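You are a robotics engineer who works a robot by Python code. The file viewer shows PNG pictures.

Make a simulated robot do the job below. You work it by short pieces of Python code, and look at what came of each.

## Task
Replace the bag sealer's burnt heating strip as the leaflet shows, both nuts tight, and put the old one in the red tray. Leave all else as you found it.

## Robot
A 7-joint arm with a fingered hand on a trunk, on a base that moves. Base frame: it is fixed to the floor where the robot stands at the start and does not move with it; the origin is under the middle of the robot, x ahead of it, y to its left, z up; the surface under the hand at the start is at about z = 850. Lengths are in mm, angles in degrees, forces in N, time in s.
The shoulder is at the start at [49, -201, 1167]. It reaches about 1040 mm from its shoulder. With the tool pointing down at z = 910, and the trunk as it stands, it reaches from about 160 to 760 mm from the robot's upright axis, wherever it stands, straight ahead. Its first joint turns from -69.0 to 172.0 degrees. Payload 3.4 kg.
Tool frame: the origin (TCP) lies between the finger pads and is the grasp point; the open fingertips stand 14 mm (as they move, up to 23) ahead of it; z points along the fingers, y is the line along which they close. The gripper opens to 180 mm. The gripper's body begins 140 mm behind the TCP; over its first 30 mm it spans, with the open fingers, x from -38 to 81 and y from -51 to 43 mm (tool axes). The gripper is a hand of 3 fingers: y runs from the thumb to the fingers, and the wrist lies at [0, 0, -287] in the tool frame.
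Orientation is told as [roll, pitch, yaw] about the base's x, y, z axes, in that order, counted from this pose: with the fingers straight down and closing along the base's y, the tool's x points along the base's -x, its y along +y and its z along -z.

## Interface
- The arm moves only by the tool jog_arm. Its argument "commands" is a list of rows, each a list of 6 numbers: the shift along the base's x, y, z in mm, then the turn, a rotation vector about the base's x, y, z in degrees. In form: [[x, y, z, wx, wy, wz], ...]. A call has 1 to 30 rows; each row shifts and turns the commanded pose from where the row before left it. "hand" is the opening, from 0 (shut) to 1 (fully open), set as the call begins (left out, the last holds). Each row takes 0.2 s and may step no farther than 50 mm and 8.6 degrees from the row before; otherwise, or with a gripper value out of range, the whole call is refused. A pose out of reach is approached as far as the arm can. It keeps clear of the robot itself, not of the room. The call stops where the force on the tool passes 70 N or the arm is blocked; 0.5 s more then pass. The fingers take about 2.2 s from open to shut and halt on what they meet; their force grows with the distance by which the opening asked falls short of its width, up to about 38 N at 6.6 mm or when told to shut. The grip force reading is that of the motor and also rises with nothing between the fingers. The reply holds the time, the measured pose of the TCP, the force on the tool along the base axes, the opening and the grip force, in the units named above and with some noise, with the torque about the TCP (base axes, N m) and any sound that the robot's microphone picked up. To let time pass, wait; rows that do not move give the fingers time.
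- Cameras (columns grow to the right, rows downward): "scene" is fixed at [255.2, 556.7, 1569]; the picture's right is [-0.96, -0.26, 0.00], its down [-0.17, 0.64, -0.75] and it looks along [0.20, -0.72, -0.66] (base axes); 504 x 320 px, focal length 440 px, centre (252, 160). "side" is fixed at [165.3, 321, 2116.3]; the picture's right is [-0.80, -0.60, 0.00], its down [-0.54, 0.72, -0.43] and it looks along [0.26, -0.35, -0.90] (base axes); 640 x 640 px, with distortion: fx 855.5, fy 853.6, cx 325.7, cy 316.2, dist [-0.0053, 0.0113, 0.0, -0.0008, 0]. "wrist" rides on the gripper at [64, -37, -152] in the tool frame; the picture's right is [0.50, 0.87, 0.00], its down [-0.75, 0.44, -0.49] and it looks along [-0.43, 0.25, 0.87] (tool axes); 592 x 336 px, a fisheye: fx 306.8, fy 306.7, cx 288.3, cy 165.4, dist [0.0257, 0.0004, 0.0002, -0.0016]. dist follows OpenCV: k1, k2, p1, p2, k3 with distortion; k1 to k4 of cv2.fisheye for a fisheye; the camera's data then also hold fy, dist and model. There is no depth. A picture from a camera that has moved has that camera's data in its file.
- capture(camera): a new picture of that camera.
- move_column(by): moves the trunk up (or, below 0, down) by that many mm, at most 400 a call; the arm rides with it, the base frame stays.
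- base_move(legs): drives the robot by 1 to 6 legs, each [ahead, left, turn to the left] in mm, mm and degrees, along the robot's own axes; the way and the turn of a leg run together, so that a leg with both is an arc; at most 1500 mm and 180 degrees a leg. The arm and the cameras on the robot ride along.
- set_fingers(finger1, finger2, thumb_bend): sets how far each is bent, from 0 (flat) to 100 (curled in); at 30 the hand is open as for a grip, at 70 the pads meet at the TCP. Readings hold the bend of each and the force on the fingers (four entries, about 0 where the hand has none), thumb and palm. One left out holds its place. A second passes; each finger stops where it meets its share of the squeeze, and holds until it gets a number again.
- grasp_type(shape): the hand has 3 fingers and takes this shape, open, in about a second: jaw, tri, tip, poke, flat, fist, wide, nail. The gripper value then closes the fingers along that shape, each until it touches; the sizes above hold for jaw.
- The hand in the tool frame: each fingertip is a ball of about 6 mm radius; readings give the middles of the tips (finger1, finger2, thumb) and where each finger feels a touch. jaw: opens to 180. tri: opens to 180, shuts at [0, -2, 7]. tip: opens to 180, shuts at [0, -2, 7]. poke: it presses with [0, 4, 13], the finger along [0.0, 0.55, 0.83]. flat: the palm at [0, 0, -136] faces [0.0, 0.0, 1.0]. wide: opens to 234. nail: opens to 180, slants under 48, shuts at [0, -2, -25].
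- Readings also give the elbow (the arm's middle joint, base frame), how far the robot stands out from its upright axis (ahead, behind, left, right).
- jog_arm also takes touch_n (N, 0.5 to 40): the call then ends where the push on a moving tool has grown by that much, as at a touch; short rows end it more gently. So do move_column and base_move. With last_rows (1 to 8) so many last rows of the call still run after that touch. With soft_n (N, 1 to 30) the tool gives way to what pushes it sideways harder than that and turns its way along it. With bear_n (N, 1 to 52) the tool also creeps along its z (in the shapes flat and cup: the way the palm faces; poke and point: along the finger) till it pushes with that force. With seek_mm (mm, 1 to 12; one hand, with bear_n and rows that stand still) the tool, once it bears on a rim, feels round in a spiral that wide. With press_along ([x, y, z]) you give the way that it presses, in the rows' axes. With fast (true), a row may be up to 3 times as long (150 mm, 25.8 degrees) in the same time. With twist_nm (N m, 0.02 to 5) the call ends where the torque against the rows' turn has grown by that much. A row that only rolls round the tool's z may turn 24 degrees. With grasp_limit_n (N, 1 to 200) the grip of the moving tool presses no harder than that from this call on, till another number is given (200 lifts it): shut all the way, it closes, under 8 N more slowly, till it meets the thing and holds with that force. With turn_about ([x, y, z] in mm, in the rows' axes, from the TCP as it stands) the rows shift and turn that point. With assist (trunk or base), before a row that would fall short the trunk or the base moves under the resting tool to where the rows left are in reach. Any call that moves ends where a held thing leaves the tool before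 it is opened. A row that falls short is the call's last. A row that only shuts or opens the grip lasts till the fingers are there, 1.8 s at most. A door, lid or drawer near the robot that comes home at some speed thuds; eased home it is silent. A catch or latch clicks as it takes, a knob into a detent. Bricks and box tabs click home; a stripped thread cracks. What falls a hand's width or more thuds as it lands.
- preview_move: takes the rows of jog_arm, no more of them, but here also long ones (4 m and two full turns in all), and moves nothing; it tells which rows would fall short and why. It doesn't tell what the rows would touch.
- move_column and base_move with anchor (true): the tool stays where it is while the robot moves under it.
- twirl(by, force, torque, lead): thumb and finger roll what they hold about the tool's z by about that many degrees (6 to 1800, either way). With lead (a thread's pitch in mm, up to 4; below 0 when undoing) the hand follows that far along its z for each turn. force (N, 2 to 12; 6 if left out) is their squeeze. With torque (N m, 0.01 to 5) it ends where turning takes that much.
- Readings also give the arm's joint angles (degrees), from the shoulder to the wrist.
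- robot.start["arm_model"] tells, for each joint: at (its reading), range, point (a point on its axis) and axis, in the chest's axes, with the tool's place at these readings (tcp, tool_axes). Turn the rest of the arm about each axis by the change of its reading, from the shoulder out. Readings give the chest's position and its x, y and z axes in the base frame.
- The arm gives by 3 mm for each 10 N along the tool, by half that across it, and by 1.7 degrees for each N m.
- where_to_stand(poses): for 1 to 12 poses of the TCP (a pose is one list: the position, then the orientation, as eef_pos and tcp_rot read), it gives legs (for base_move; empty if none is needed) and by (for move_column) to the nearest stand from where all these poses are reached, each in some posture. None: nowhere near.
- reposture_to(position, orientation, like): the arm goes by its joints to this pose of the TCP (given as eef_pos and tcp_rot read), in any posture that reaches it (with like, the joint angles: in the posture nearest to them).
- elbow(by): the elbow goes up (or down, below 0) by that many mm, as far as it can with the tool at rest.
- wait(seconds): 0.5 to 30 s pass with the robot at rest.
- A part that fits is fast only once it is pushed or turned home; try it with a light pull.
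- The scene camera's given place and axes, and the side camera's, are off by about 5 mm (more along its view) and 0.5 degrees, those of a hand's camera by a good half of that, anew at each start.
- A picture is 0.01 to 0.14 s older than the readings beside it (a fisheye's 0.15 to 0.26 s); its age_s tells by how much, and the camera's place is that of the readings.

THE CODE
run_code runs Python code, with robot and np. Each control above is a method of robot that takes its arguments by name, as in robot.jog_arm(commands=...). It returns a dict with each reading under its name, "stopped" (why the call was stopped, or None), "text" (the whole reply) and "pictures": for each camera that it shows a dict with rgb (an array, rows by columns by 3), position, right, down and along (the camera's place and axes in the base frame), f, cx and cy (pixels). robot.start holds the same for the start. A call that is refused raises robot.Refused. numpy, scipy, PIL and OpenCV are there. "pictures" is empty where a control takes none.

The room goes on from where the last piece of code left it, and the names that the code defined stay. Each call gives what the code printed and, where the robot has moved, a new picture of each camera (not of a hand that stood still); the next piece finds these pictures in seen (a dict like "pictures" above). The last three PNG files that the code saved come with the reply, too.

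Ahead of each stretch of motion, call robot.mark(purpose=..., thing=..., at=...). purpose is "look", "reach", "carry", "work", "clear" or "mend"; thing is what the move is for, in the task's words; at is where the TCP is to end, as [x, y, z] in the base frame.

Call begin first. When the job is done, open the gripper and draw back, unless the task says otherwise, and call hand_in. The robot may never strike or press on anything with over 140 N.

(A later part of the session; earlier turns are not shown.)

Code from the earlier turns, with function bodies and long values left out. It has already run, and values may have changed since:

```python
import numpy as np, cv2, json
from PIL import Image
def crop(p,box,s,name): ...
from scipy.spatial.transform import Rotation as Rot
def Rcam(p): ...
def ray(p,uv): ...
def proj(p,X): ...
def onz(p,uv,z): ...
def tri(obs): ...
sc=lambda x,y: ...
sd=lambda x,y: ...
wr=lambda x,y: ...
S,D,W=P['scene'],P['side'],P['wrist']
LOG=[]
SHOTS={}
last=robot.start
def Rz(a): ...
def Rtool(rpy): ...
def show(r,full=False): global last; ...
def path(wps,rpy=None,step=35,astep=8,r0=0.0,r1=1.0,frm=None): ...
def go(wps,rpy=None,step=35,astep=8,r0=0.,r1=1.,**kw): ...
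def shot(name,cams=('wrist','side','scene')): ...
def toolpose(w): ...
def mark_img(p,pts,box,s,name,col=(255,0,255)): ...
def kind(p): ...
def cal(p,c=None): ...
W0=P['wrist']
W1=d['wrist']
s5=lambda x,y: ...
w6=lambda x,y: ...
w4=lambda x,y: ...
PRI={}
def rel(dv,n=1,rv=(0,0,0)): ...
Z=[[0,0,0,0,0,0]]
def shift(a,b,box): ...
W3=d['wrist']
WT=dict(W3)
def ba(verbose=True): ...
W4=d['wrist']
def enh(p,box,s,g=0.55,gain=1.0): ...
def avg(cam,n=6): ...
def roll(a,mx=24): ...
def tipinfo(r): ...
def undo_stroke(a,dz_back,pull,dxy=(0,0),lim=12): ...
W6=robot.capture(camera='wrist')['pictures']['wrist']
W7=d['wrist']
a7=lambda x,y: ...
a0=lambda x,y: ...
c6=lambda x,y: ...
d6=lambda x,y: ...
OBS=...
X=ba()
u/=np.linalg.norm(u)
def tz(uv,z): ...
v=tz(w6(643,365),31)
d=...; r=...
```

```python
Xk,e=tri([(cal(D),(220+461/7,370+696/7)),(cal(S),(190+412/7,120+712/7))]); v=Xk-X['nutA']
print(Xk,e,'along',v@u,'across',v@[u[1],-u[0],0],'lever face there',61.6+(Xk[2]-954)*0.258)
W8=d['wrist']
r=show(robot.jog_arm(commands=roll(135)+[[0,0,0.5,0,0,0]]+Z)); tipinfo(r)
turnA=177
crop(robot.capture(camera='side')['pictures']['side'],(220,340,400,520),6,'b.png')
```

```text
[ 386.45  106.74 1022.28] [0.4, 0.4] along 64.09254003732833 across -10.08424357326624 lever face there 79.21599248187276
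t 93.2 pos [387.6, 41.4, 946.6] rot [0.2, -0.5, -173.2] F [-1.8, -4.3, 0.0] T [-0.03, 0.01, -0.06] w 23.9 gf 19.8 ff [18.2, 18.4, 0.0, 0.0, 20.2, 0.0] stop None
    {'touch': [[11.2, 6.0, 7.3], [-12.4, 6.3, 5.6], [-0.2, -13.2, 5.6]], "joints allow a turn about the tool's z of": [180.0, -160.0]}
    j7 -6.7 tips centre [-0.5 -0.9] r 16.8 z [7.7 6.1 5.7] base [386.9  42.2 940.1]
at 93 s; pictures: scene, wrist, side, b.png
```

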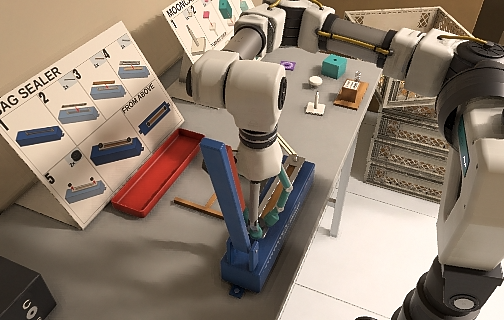

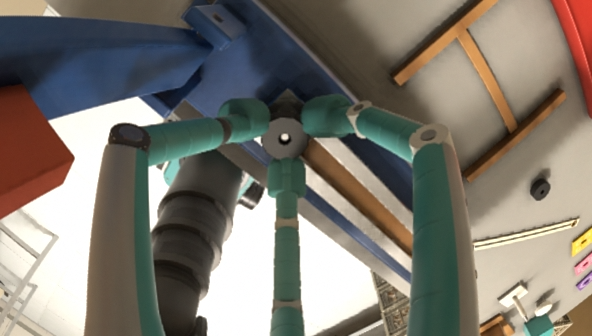

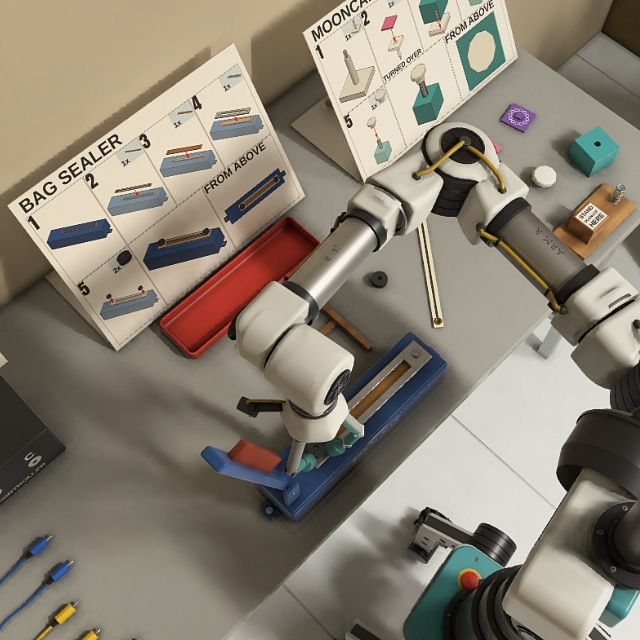

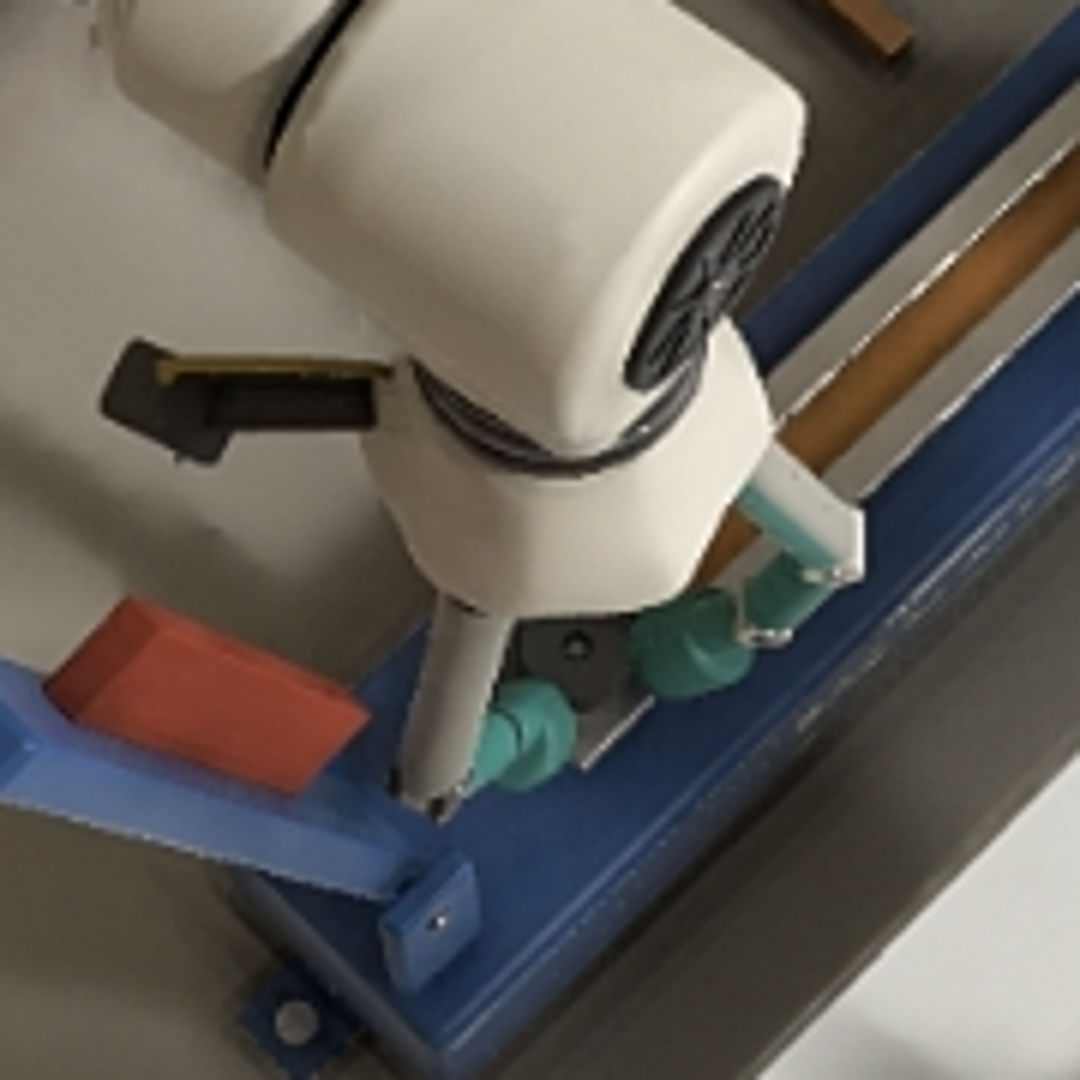

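```python
def brief(r): 
    global last; last=r; LOG.append({k:v for k,v in r.items() if k!='pictures'})
    print('  pos',r['eef_pos'],r['tcp_rot'],'F',r.get('mean force',r['force']),'T',r['ft_torque'],'w',r['width'],'gf',r['gripper_force'],r['stopped'] or '', r.get('sound','')); return r
for i in range(8):
    late=turnA+175>1250
    dz=0.5 if not (late and turnA>1250) else -1.3
    dxy=(-0.3,-0.5) if i==0 else (0,0)
    brief(robot.jog_arm(commands=Z+[[dxy[0],dxy[1],dz,0,0,0]]+roll(-175),hand=0.18))
    if last['stopped']: break
    brief(robot.jog_arm(commands=Z,hand=0,grasp_limit_n=12))
    r=brief(robot.jog_arm(commands=roll(175)+([[0,0,1.8,0,0,0]]+Z*3 if late else [])))
    turnA+=175; print('turned',turnA)
    if r['stopped'] or np.hypot(*r['force'][:2])>9: break
    if late and r['mean force'][2]>-0.8: break
crop(robot.capture(camera='wrist')['pictures']['wrist'],(180,60,400,240),6,'a.png')
```

```text
pos [387.3, 42.4, 948.3] [-0.1, -0.4, 12.0] F [-0.6, -0.6, -0.2] T [0.0, 0.0, 0.02] w 30.5 gf 0.1  
  pos [387.6, 41.5, 947.6] [0.0, -0.4, 11.9] F [-0.18, 0.34, 0.08] T [0.03, 0.02, 0.0] w 23.7 gf 11.7  
  pos [387.6, 42.4, 949.2] [-0.1, -0.6, -173.1] F [-0.1, -0.6, 0.6] T [0.04, -0.07, -0.04] w 23.9 gf 11.6  
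turned 352
  pos [387.1, 42.8, 949.7] [0.0, -0.4, 12.0] F [0.1, 0.1, 0.2] T [0.03, 0.0, -0.01] w 31.2 gf 0.1  
  pos [387.0, 41.4, 948.8] [0.0, -0.4, 12.0] F [-0.07, -0.75, 0.35] T [-0.01, 0.0, 0.0] w 23.1 gf 7.7  
  pos [388.6, 41.8, 948.7] [0.0, -0.6, -173.2] F [0.9, 1.3, 0.4] T [0.02, -0.01, -0.04] w 22.3 gf 8.9  
turned 527
  pos [386.8, 42.4, 950.7] [0.1, -0.5, 12.0] F [-0.4, -0.4, 0.3] T [0.01, -0.03, -0.04] w 31.5 gf 0.0  
  pos [386.5, 42.1, 950.2] [0.1, -0.5, 12.0] F [-0.31, -0.45, 0.26] T [0.04, 0.0, -0.03] w 23.0 gf 8.3  
  pos [387.1, 42.2, 948.3] [-0.1, -0.5, -172.7] F [3.2, -0.5, 0.1] T [0.0, -0.01, -0.01] w 23.8 gf 12.5  
turned 702
  pos [385.8, 42.1, 949.9] [0.1, -0.6, 12.1] F [0.1, 0.0, 0.8] T [0.02, 0.03, 0.0] w 32.4 gf 0.1  
  pos [388.3, 42.7, 950.3] [0.1, -0.6, 12.1] F [-0.64, -0.44, 0.29] T [0.03, 0.01, -0.06] w 23.2 gf 12.0  
  pos [388.2, 41.8, 950.0] [-0.1, -0.6, -173.3] F [-0.3, -1.0, 0.1] T [-0.03, -0.05, -0.03] w 23.2 gf 8.2  
turned 877
  pos [388.0, 41.3, 950.1] [-0.1, -0.5, 12.0] F [0.2, -0.9, -0.1] T [0.01, 0.01, 0.04] w 32.3 gf 0.1  
  pos [388.5, 41.1, 950.0] [-0.1, -0.6, 12.0] F [0.12, -0.11, 0.19] T [0.01, 0.0, 0.03] w 23.4 gf 8.3  
  pos [386.3, 43.0, 951.6] [-0.2, -0.5, -173.2] F [-3.1, 0.3, -0.1] T [-0.01, 0.02, -0.02] w 24.1 gf 11.9  
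turned 1052
  pos [386.2, 42.9, 951.9] [-0.2, -0.2, 12.0] F [-0.9, 1.0, -0.7] T [-0.01, 0.01, 0.01] w 33.4 gf 0.1  
  pos [386.2, 42.9, 951.6] [-0.1, -0.2, 12.0] F [0.19, 0.27, 0.11] T [-0.01, -0.02, 0.0] w 26.4 gf 8.8  
  pos [387.5, 42.1, 951.1] [-0.2, -0.5, -173.2] F [1.8, -2.1, -0.7] T [-0.04, -0.03, -0.04] w 26.0 gf 12.1  
turned 1227
  pos [387.6, 40.7, 951.8] [0.1, -0.5, 11.9] F [-0.3, 0.2, 0.5] T [0.01, 0.01, -0.03] w 32.6 gf 0.0  
  pos [387.8, 40.6, 951.4] [0.1, -0.5, 11.9] F [0.03, -0.18, 0.42] T [0.02, 0.01, 0.02] w 23.4 gf 11.7  
  pos [388.0, 41.1, 952.1] [0.3, -0.5, -173.4] F [-0.75, -0.96, -2.42] T [-0.04, -0.01, -0.05] w 23.8 gf 12.1  
turned 1402
  pos [387.4, 41.2, 952.2] [0.0, -0.1, 12.0] F [0.0, 0.6, 0.0] T [-0.01, -0.03, -0.01] w 32.9 gf 0.0  
  pos [386.5, 41.8, 952.3] [0.0, -0.1, 12.0] F [-0.26, 0.02, 0.14] T [0.03, -0.02, 0.0] w 24.9 gf 8.7  
  pos [386.9, 42.3, 954.6] [-0.2, -0.2, -172.9] F [-0.04, -0.01, -0.17] T [0.0, -0.02, 0.01] w 25.5 gf 8.0  
turned 1577
at 147 s; pictures: scene, wrist, side, a.png
```

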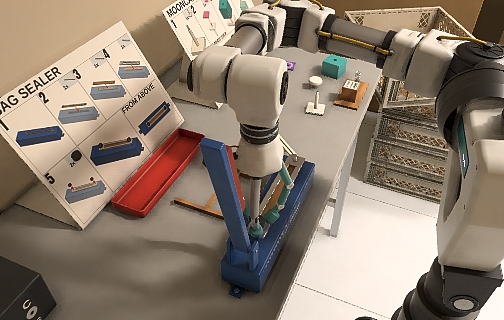

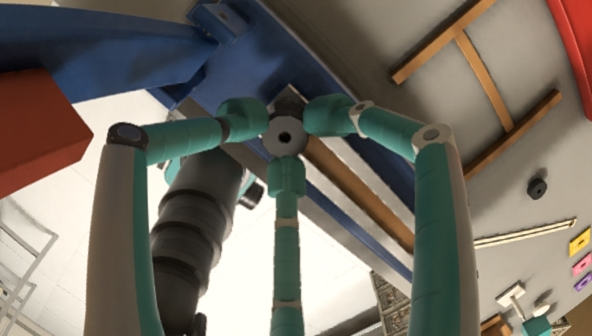

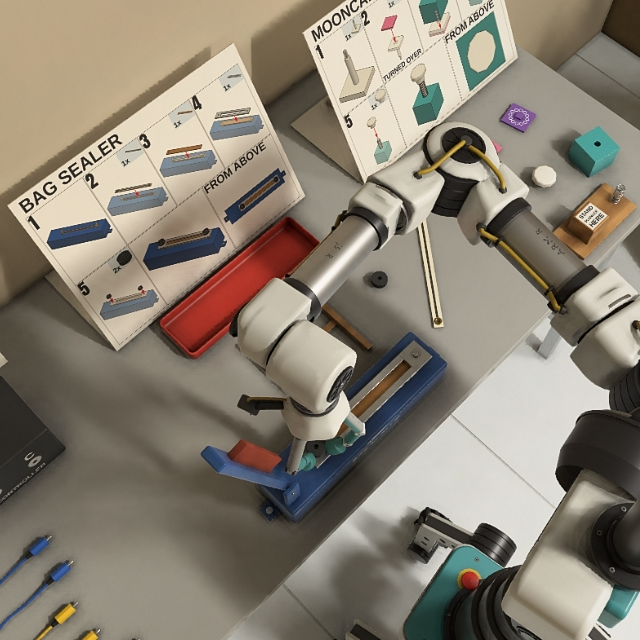

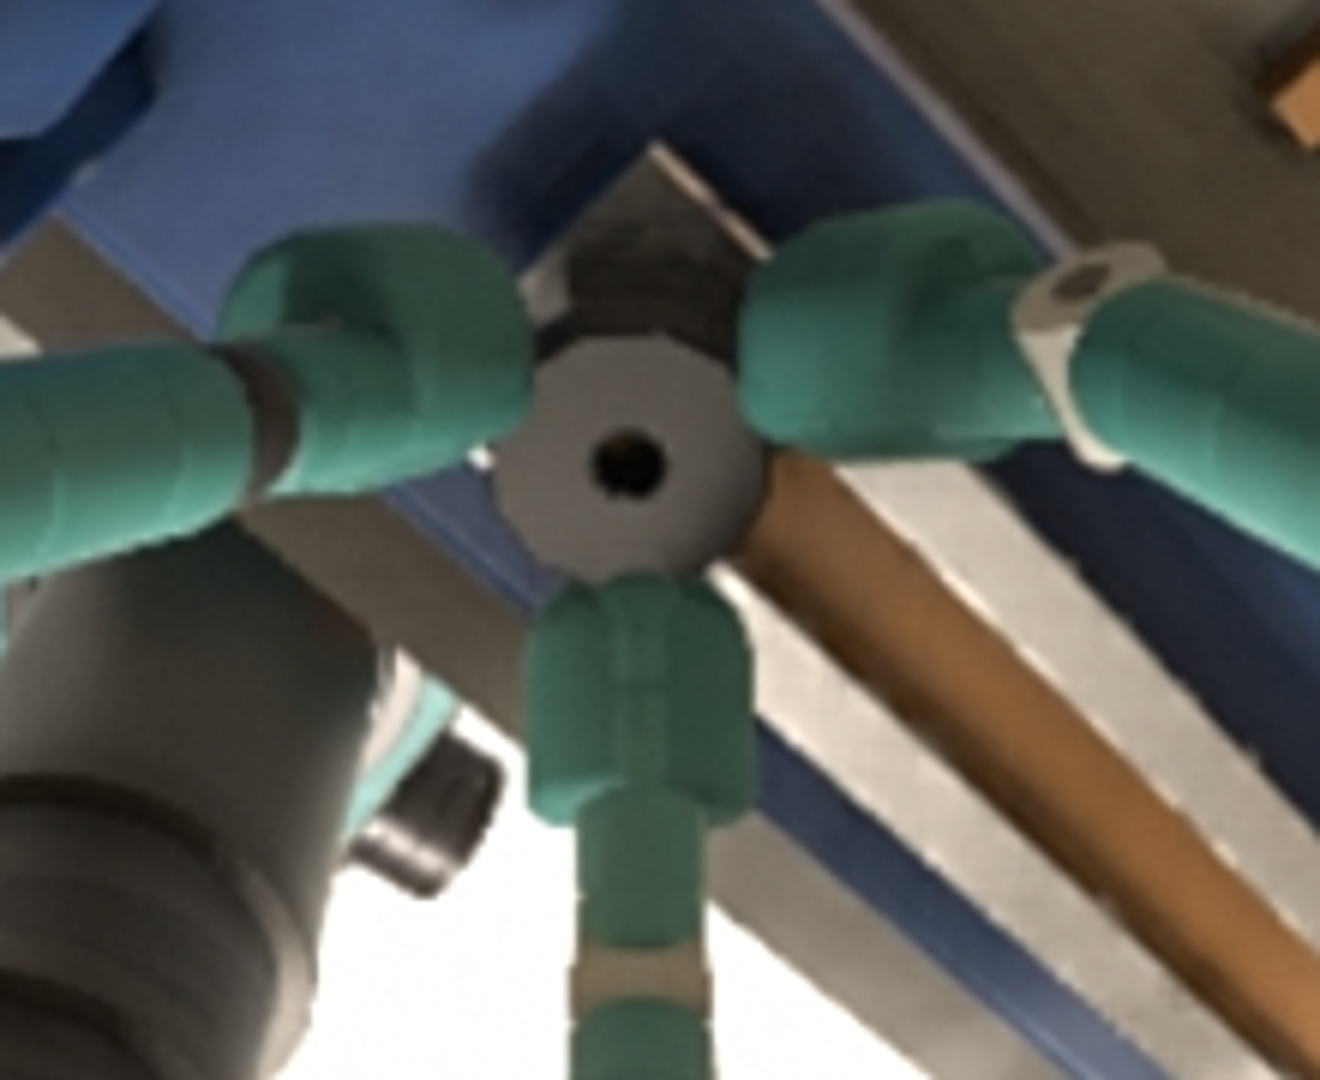

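```python
robot.mark(purpose='carry',thing='near nut',at=[497,62,870])
r=brief(robot.jog_arm(commands=[[0,0,2,0,0,0]]+rel([0,0,2],4,[0,0,-34])+rel([0,0,14],4,[0,0,-30]),touch_n=5))
if not r['stopped']:
    r=go([[390,40,985],[470,45,985],[497,62,940],[497,62,884]],[0,0,81.5],step=28,r0=0.4,r1=0.95)
    r=show(robot.jog_arm(commands=rel([0,0,-9],2)+rel([0,0,-10],6),touch_n=2.5)); tipinfo(r)
    show(robot.wait(seconds=0.5))
    d=shot('Aput'); crop(d['wrist'],(180,60,400,240),6,'a.png')
    D3=avg('side'); crop(D3,(290,300,470,480),6,'b.png'); S3=avg('scene'); crop(S3,(230,140,330,250),10,'c.png')
```

```text
pos [387.6, 42.7, 972.5] [-0.3, -0.5, 123.0] F [-0.3, 0.1, -0.3] T [0.0, 0.0, 0.01] w 24.5 gf 8.4  
t 152.5 pos [497.4, 62.2, 883.5] rot [0.1, 0.0, 81.4] F [0.0, -0.4, -0.5] T [0.0, 0.02, 0.0] w 24.3 gf 8.2 ff [7.0, 6.7, 0.1, 0.0, 9.4, 0.0] stop None
    {'touch': [[11.6, 4.8, 6.5], [-11.7, 4.6, 7.4], [-0.1, -14.9, 6.7]], "joints allow a turn about the tool's z of": [90.0, -250.0]}
t 154.6 pos [496.0, 61.5, 869.8] rot [0.1, 0.0, 81.4] F [0.3, 0.6, 0.4] T [0.0, -0.02, -0.01] w 24.5 gf 9.8 ff [8.5, 8.1, 0.1, 0.0, 11.7, 0.1] stop stopped in row 8: the force on the tool changed by as much as was asked; the commanded pose now lies on the row's line, as far along as the tool got
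    {'touch': [[12.1, 5.1, 5.6], [-11.9, 4.9, 6.3], [0.0, -15.3, 6.6]], "joints allow a turn about the tool's z of": [90.0, -250.0], 'stopped in row 8': "the force on the tool changed by as much as was asked; the commanded pose now lies on the row's line, as far along as the tool got"}
    j7 82.2 tips centre [ 0.1 -1.1] r 17.4 z [6.1 7.2 5.9] base [497.1  61.2 863.4]
t 155.1 pos [496.0, 61.4, 869.8] rot [0.1, 0.0, 81.4] F [-0.2, 0.0, 0.7] T [0.0, -0.02, 0.04] w 25.6 gf 8.4 ff [6.7, 7.1, 0.1, 0.0, 9.5, 0.0] stop None
    {'mean force': [0.62, 0.47, 0.42], 'touch': [[11.6, 4.6, 6.5], [-12.1, 5.3, 6.9], [0.3, -15.6, 6.6]]}
at 155 s; pictures: scene, wrist, side, a.png, b.png, c.png
```

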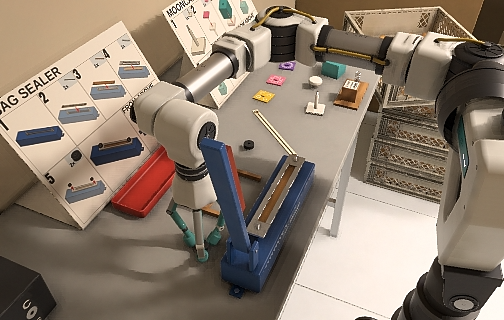

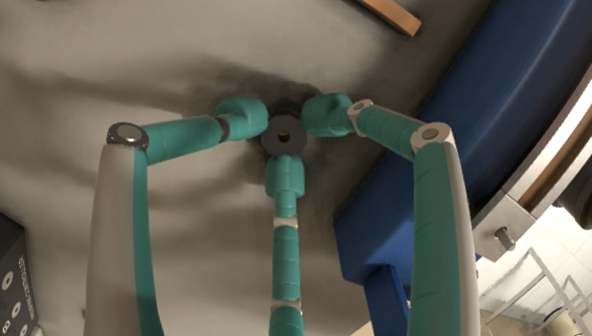

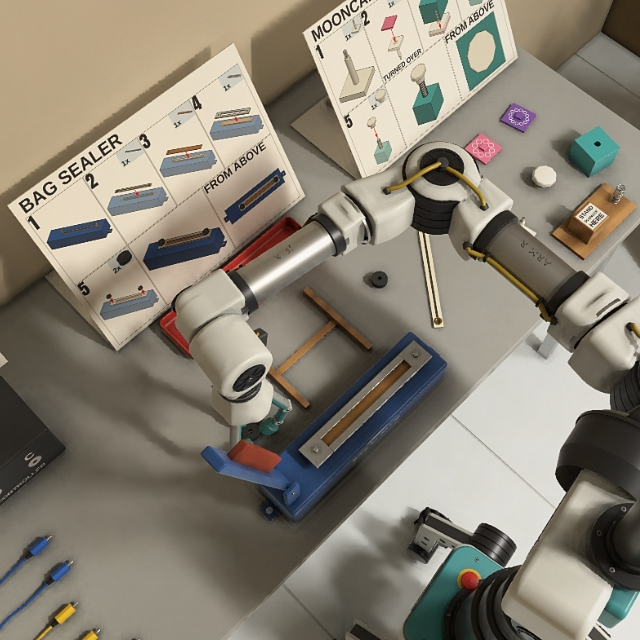

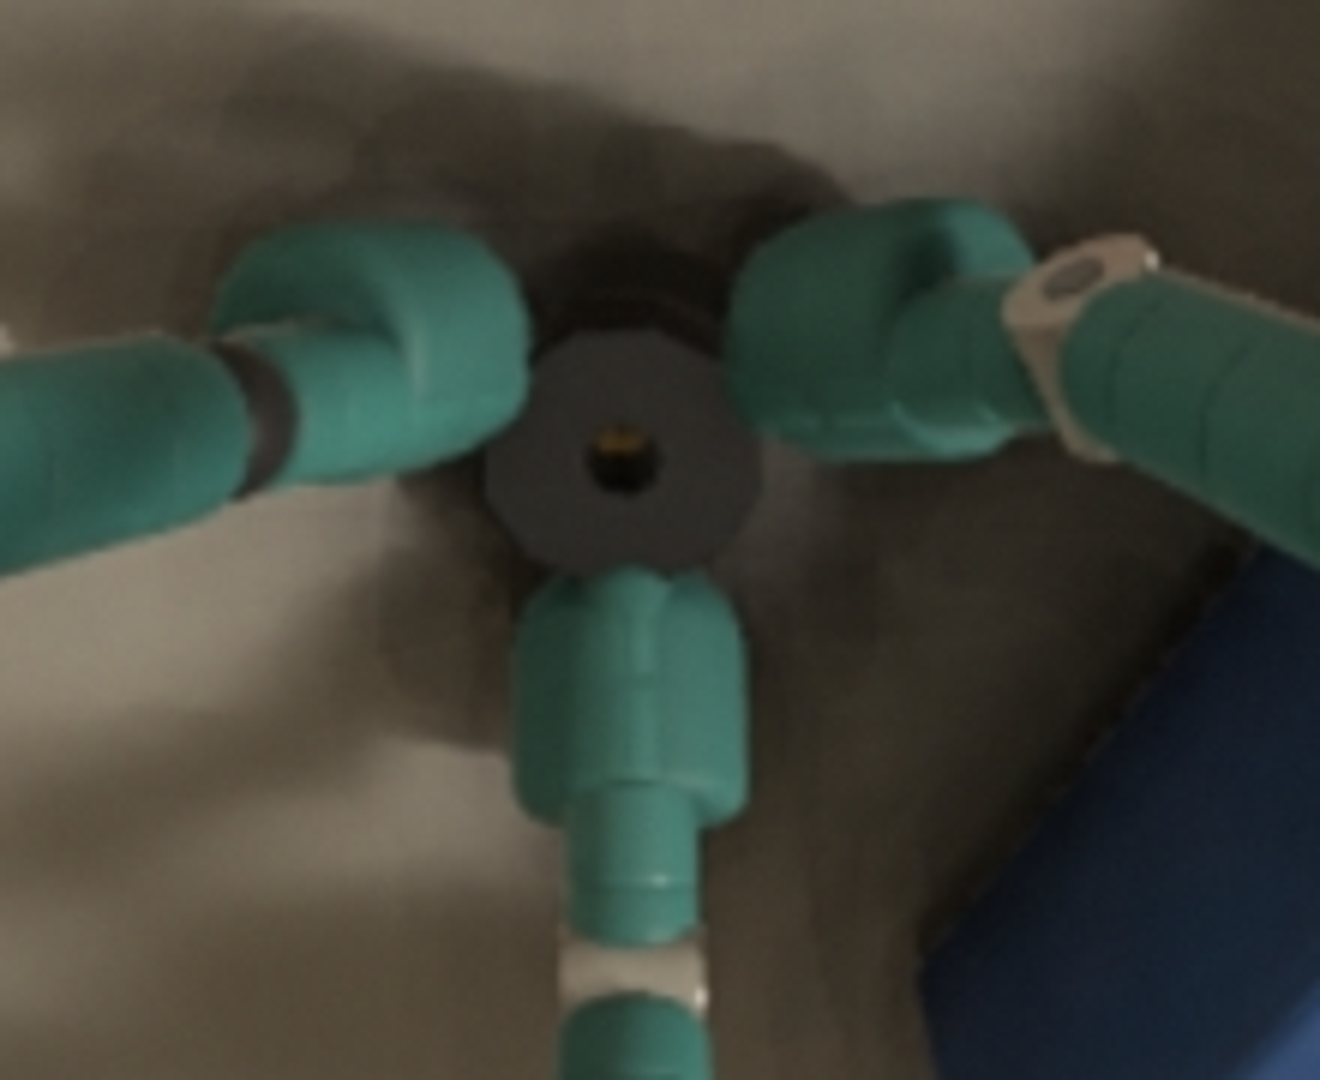

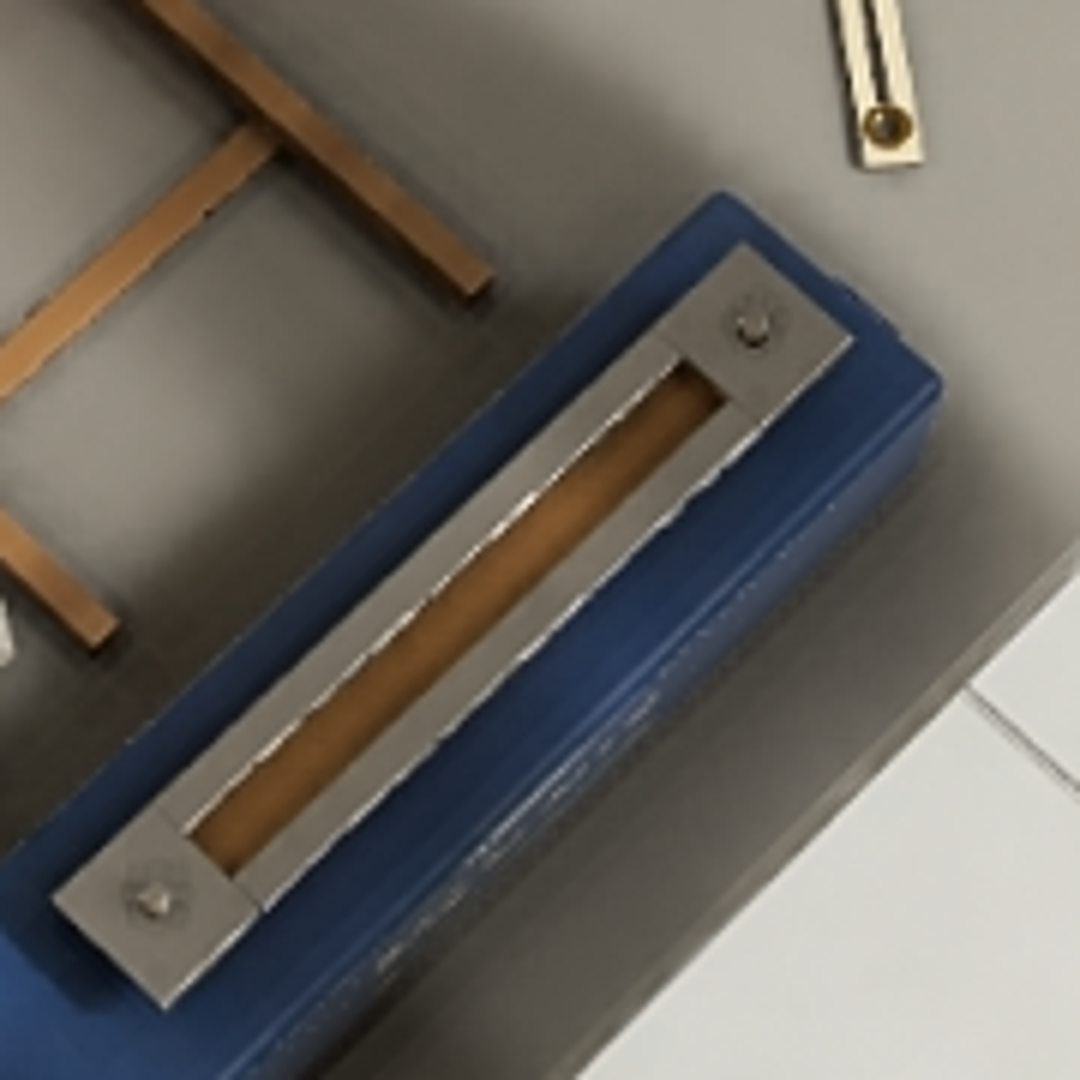

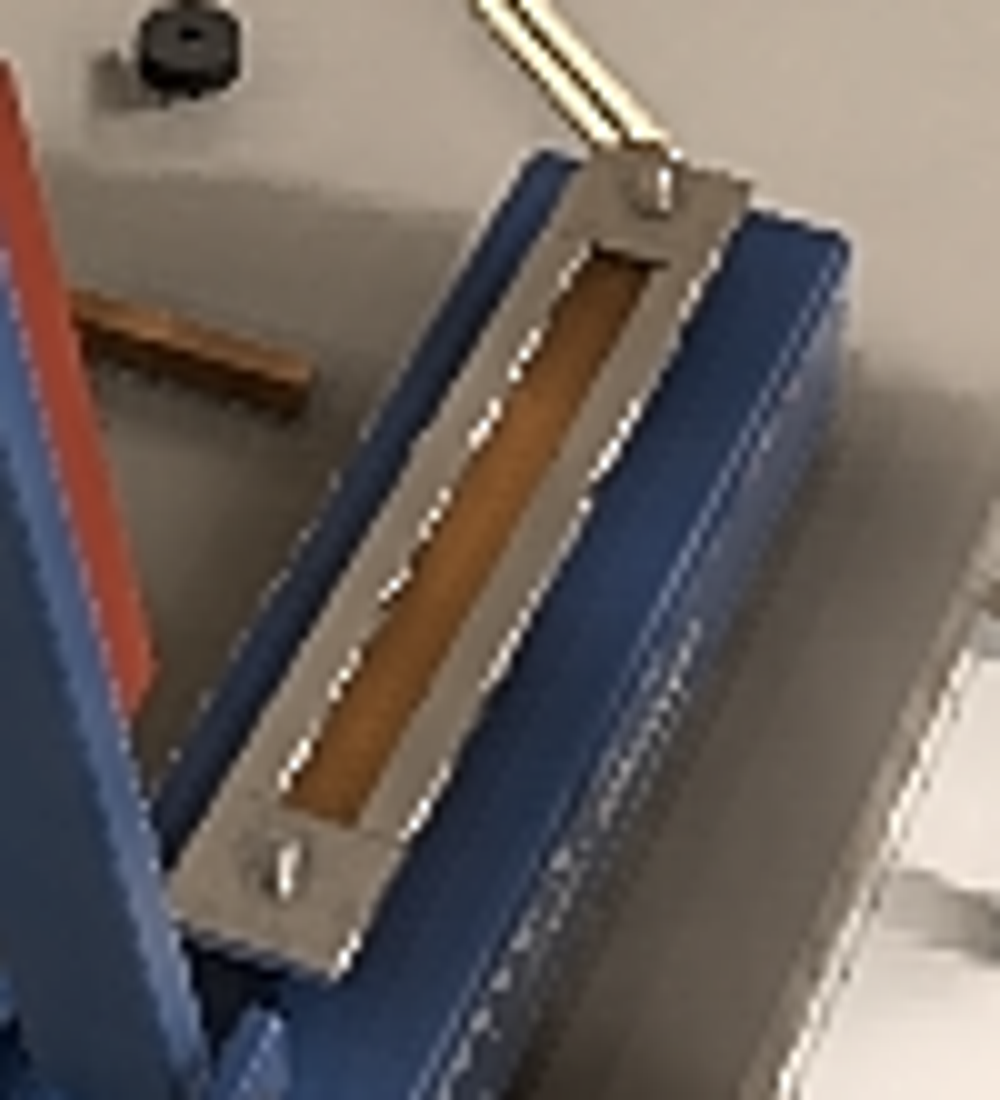

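```python
W9=avg('wrist'); NUTA_TABLE=dict(pos=np.array(last['eef_pos']),rot=last['tcp_rot'])
box=(460,60,592,280); Image.fromarray(enh(W9,box,6,g=0.7)).save('a.png')
box=(465,170,555,270); Image.fromarray(enh(W9,box,12,g=0.7)).save('b.png')
box=(30,150,150,260); Image.fromarray(enh(D3,box,10,g=1)).save('c.png')
```

```text
at 155 s; pictures: a.png, b.png, c.png
```

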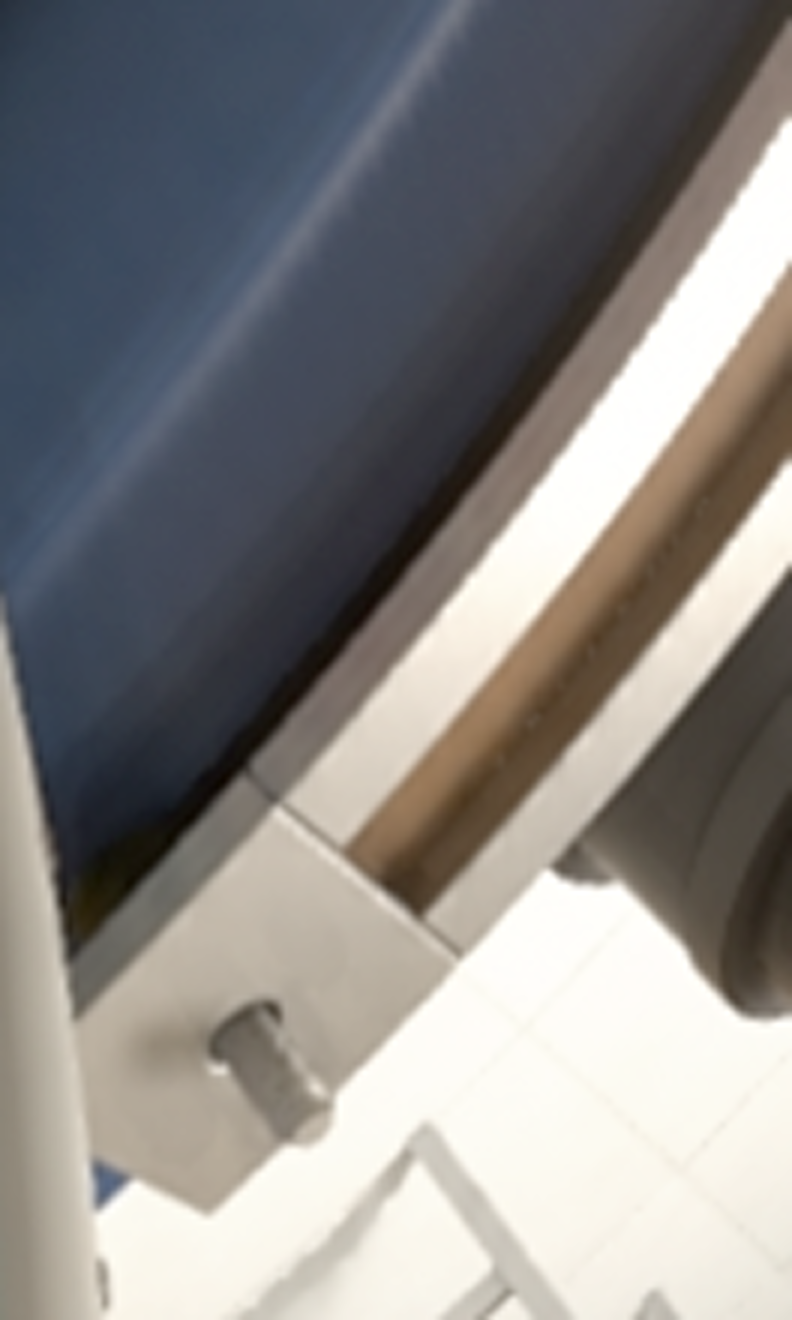

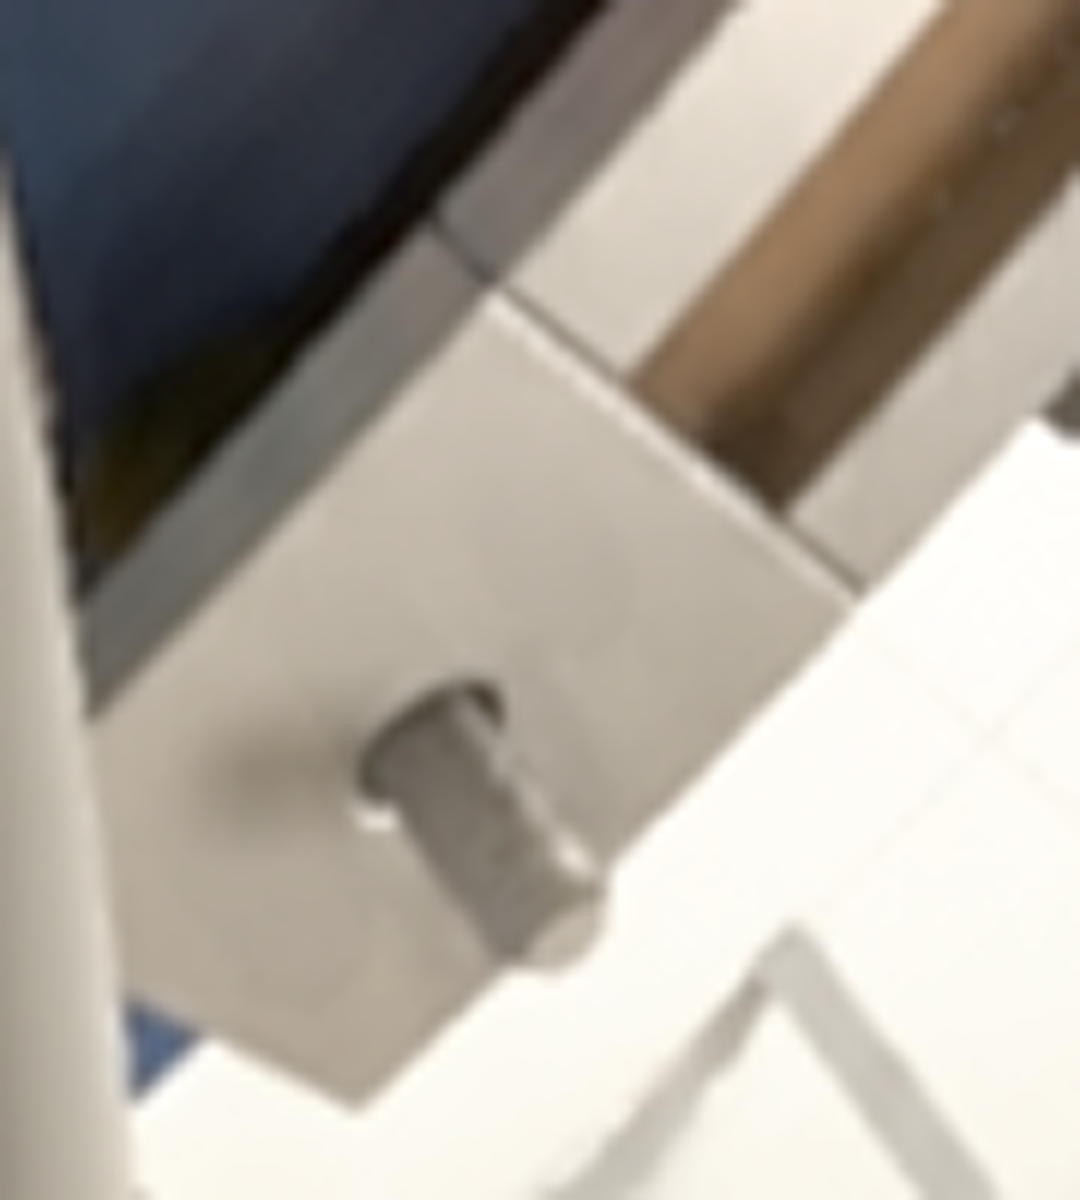

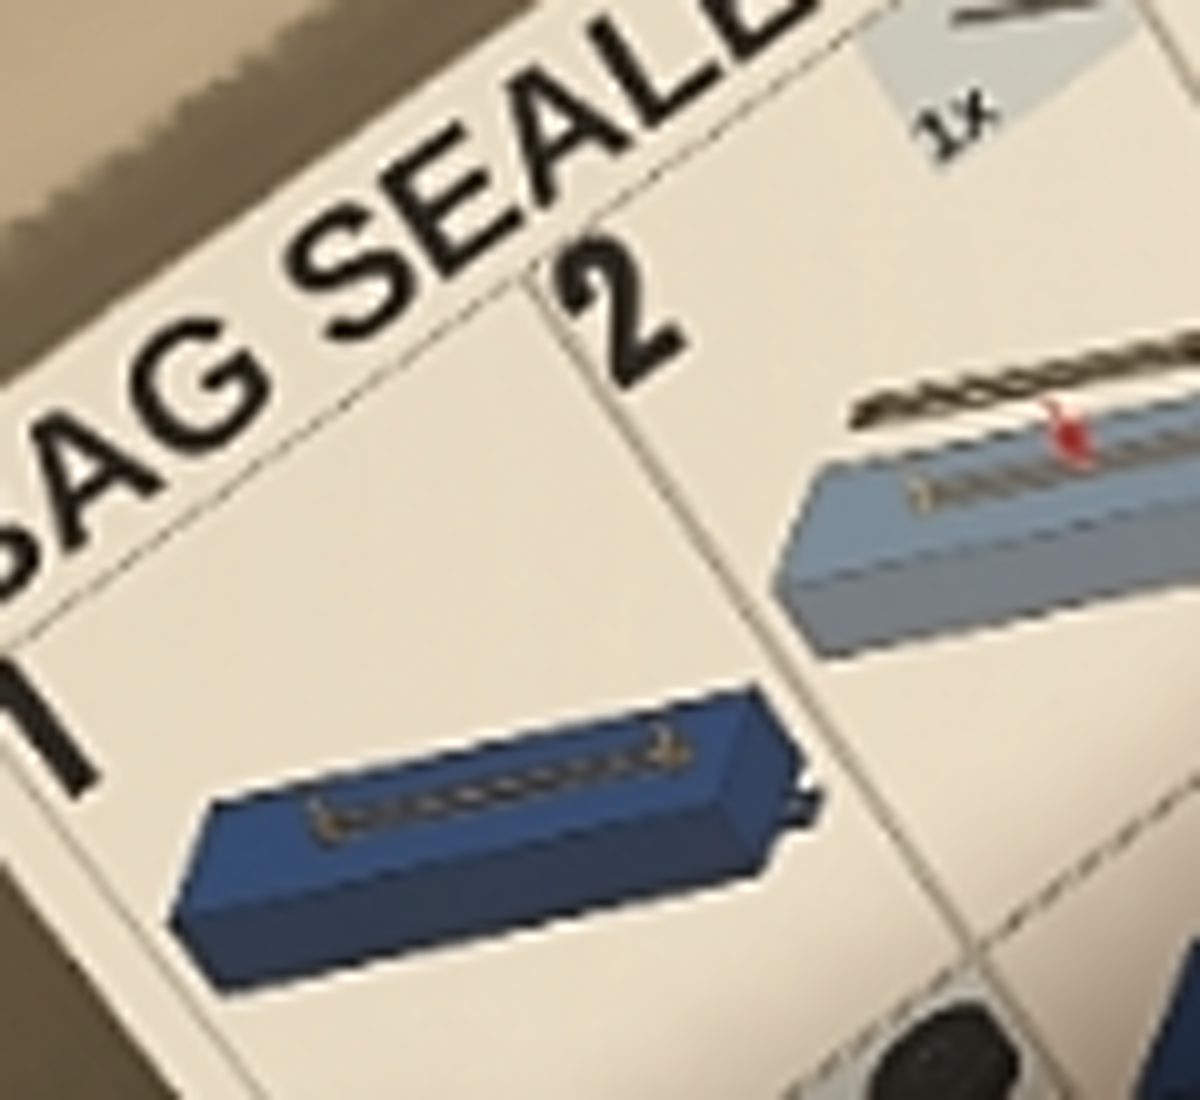

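```python
b9=lambda x,y:(x/12+465,y/12+170); a9=lambda x,y:(x/6+460,y/6+60); s10=lambda x,y:(x/10+230,y/10+140)
OBS+=[('fAn',W9,b9(357,1112),.8),('jAf',W9,b9(497,288),.6),('jAf',D,d6(157,803),.6),('jAn',W9,b9(862,597),.7),('jAn',D,d6(265,913),.5),('jAn',W7,w6(672,108),.8),('jAn',W0,wr(822,113),1),
('studA',W9,b9(560,930),1),('studA',D,d6(153,897),.8),('fAf',D,d6(50,899),.4),('fAn',D,d6(165,1010),.4)]
PRI['nutA']=(np.array([387.1,41.8,945]),[.4,.4,3]); PRI['nutB']=(np.array([355.5,-165.5,945]),[.4,.4,3])
X=ba()
u=X['nutA']-X['nutB']; u[2]=0; L=np.linalg.norm(u); u/=L; nrm=np.array([u[1],-u[0],0]); MID=(X['nutA']+X['nutB'])/2; print(L,np.degrees(np.arctan2(u[1],u[0])),MID)
def loc(v): v=np.array(v); return np.array([(v-MID)@u,(v-MID)@nrm,v[2]]).round(1)
def onacross(p,uv,a):
    o,dd=ray(cal(p),uv); return o+dd*((MID+nrm*a-o)@nrm)/(dd@nrm)
for n in ['fAf','fAn','fBf','fBn','jAf','jAn','studA','rAn','rAf','rBn','rBf']: print(n,loc(X[n]))
a=loc(X['jAf'])[1]
print('top',loc(onacross(W9,b9(497,288),a)),'bot',loc(onacross(W9,b9(432,218),a)))
print('body edge',loc(onacross(W9,a9(240,325),36)))
for a in (5,6,7): print('bed foot',a,loc(onacross(W9,b9(420,180),a)))
print('hole',loc(onacross(W9,b9(432,752),0)),'tip',loc(onacross(W9,b9(560,930),0)))
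for uv in [(722,192),(943,385)]: print('body corner',loc(onz(cal(D),d6(*uv),911)))
```

```text
{'wrist': [0.39, 3.31, -1.98, 0.09, -0.21, -0.4], 'side': [-1.11, 0.07, 5.25, 0.09, -0.18, -0.19], 'scene': [-2.14, -0.48, -6.59, 0.05, 0.01, -0.12]} cost 23.9 nu [[-0.5, 0.7, 0.1], [1.0, -1.7, 0.4], [-0.0, 0.2, 0.1], [-0.1, -0.4, -0.1], [0.0, -0.2, 0.0], [-0.0, 0.0, -0.0], [0.0, 0.2, 0.1]]
boltA [402.3 138.1 859.1] [1.1 1.3 4. ] [[0.1, 0.0], [-0.1, -0.0]]
boltB [ 349.4 -212.4  857.9] [0.9 0.6 1.6] [[0.8, 0.2], [-0.6, 0.5], [0.7, 0.8]]
e1 [ 511.4 -424.5  856.4] [0.7 1.7 1.9] [[0.1, -0.0], [-0.0, 0.1]]
e2 [ 372.7 -268.1  856. ] [0.6 0.5 1.2] [[-0.0, -0.0], [0.1, -0.2], [0.1, -0.6]]
fAf [408.5  55.9 930.5] [0.5 0.4 1.5] [[-0.1, -0.0], [0.2, 0.2], [-2.0, 1.2], [-0.3, -0.4], [0.1, 0.1]]
fAn [371.3  61.1 929.4] [0.5 0.5 1.1] [[-0.7, 0.2], [-0.4, 0.2], [-0.1, -1.0], [0.0, 0.2], [-0.3, -0.2]]
fBf [ 372.1 -185.5  928.2] [0.4 0.4 1.4] [[0.3, -0.4], [-0.2, -0.5], [-0.7, 0.4], [0.4, 0.2]]
fBn [ 334.5 -180.1  927.4] [0.5 0.5 1.4] [[-0.0, 0.2], [0.1, 0.0], [0.5, 0.4], [-0.2, -0.2]]
jAf [403.   22.1 929.3] [0.8 0.5 1.1] [[0.1, -0.1], [-0.4, 0.3]]
jAn [366.1  27.9 929. ] [0.5 0.5 1. ] [[-0.2, 0.3], [-0.1, -0.1], [-0.5, -0.7], [0.5, 0.0]]
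lev1 [408.2 100.6 954.1] [1.6 2.2 4.4] [[-0.1, -0.0], [0.2, -0.0]]
lev2 [383.5 105.2 952.9] [1.2 2.4 4.7] [[-0.2, 0.0], [0.3, -0.1]]
nutA [387.2  41.8 945.3] [0.3 0.3 1.2] [[-0.2, -0.4], [0.1, -0.2], [0.1, 0.4], [-0.1, -0.2], [0.3, -0.3]]
nutB [ 355.8 -165.5  943.6] [0.3 0.3 1.1] [[0.3, -0.1], [-0.1, 0.1], [-0.0, 0.1], [0.3, 0.0]]
pad1 [ 392.6  106.3 1056.3] [0.6 0.7 1.1] [[0.1, 0.1], [-0.2, -0.2], [-0.1, 0.2]]
pad2 [ 402.   106.  1055.3] [0.7 1.  1.3] [[-0.1, 0.0], [0.1, -0.0]]
padroot [ 395.8  128.1 1050. ] [0.7 0.9 1.2] [[-0.1, -0.3], [0.8, 1.0], [0.1, -0.2]]
pin [371.4 115.2 958. ] [0.6 0.7 1.4] [[-0.4, 0.5], [0.3, 0.2], [-0.0, 0.0]]
rAf [601.5 -46.6 860.9] [1.  0.8 1.9] [[0.0, 0.5], [-1.1, -0.2], [-0.2, 0.2], [-0.3, 0.4]]
rAn [453.7 -24.9 862. ] [0.7 0.7 1.8] [[0.3, -0.1], [0.1, 0.4], [0.2, -0.0]]
rBf [ 580.1 -184.5  861.7] [1.5 0.9 2.7] [[-0.0, -0.1], [0.2, 0.2]]
rBn [ 432.9 -162.6  861.2] [0.6 0.6 1.8] [[0.4, -0.2], [-0.1, -0.1], [0.5, 0.4], [0.2, -0.1]]
studA [386.9  42.1 940.6] [1.1 0.7 1.2] [[-0.4, 0.2], [0.8, -0.4]]
known [[-0.5, 0.3], [0.5, 0.3]]
209.7155193010555 81.40235613978786 [371.5  -61.84 944.42]
fAf [122.   19.  930.5]
fAn [121.5 -18.6 929.4]
fBf [-122.1   19.1  928.2]
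fBn [-122.5  -18.9  927.4]
jAf [ 87.7  18.6 929.3]
jAn [ 87.9 -18.8 929. ]
studA [105.1  -0.3 940.6]
rAn [ 48.8  75.7 862. ]
rAf [ 49.5 225.2 860.9]
rBn [-90.4  75.8 861.2]
rBf [-90.1 224.5 861.7]
top [ 87.6  18.6 929.2] bot [ 87.6  18.6 924.3]
body edge [ 61.2  36.  909.6]
bed foot 5 [ 87.9   5.  911.1]
bed foot 6 [ 87.8   6.  912. ]
bed foot 7 [ 87.7   7.  912.8]
hole [104.6  -0.  929.7] tip [104.6   0.  940.9]
body corner [-135.3   36.6  911. ]
body corner [-135.2  -39.3  911. ]
at 155 s; pictures: none, as the robot has not moved
```

```python
YAW=81.4
def at(al,ac,z): v=MID+al*u+ac*nrm; return np.array([v[0],v[1],z])
robot.mark(purpose='clear',thing='near nut',at=[496,61,900])
brief(robot.jog_arm(commands=Z,hand=0.21))
G=at(-28,-8.2,933.5)
robot.mark(purpose='reach',thing='clamp frame',at=G.round(1).tolist())
r=go([[496,58,900]],step=20)
r=go([[490,20,975],at(-28,5,985),at(-28,-8.2,975),at(-28,-8.2,955)],[0,0,YAW],step=30,hand=0.41)
r=show(robot.jog_arm(commands=path([G],step=8)+Z*2,touch_n=4))
d=shot('F0'); Image.fromarray(enh(d['wrist'],(130,0,430,336),4,g=0.8)).save('a.png'); print(r['fingertips'])
```

```text
pos [496.0, 61.4, 869.6] [0.1, 0.0, 81.4] F [-0.1, 0.01, 0.23] T [0.01, 0.0, 0.01] w 38.8 gf 0.1  
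t 157.5 pos [497.4, 59.0, 899.3] rot [0.1, 0.0, 81.4] F [-0.2, -0.1, 0.0] T [-0.01, 0.0, -0.01] w 38.8 gf 0.1 ff [0.1, 0.0, 0.0, 0.0, 0.0, 0.1] stop None
    {"joints allow a turn about the tool's z of": [90.0, -250.0]}
t 160.4 pos [357.1, -90.7, 954.6] rot [0.1, 0.0, 81.4] F [-0.1, -0.1, 0.1] T [-0.02, 0.02, -0.02] w 73.8 gf 0.1 ff [0.0, 0.0, 0.0, 0.1, 0.0, 0.0] stop None
    {"joints allow a turn about the tool's z of": [80.0, -260.0]}
t 161.9 pos [360.2, -87.0, 932.7] rot [0.1, 0.0, 81.4] F [-0.4, 0.0, 0.4] T [0.0, 0.0, 0.01] w 73.8 gf 0.0 ff [0.0, 0.0, 0.0, 0.0, 0.0, 0.0] stop None
    {'mean force': [0.16, 0.16, -0.37], "joints allow a turn about the tool's z of": [80.0, -260.0]}
[[36.8, 21.5, 6.7], [-37.0, 20.7, 6.6], [0.0, -42.6, 6.7]]
at 162 s; pictures: scene, wrist, side, a.png
```

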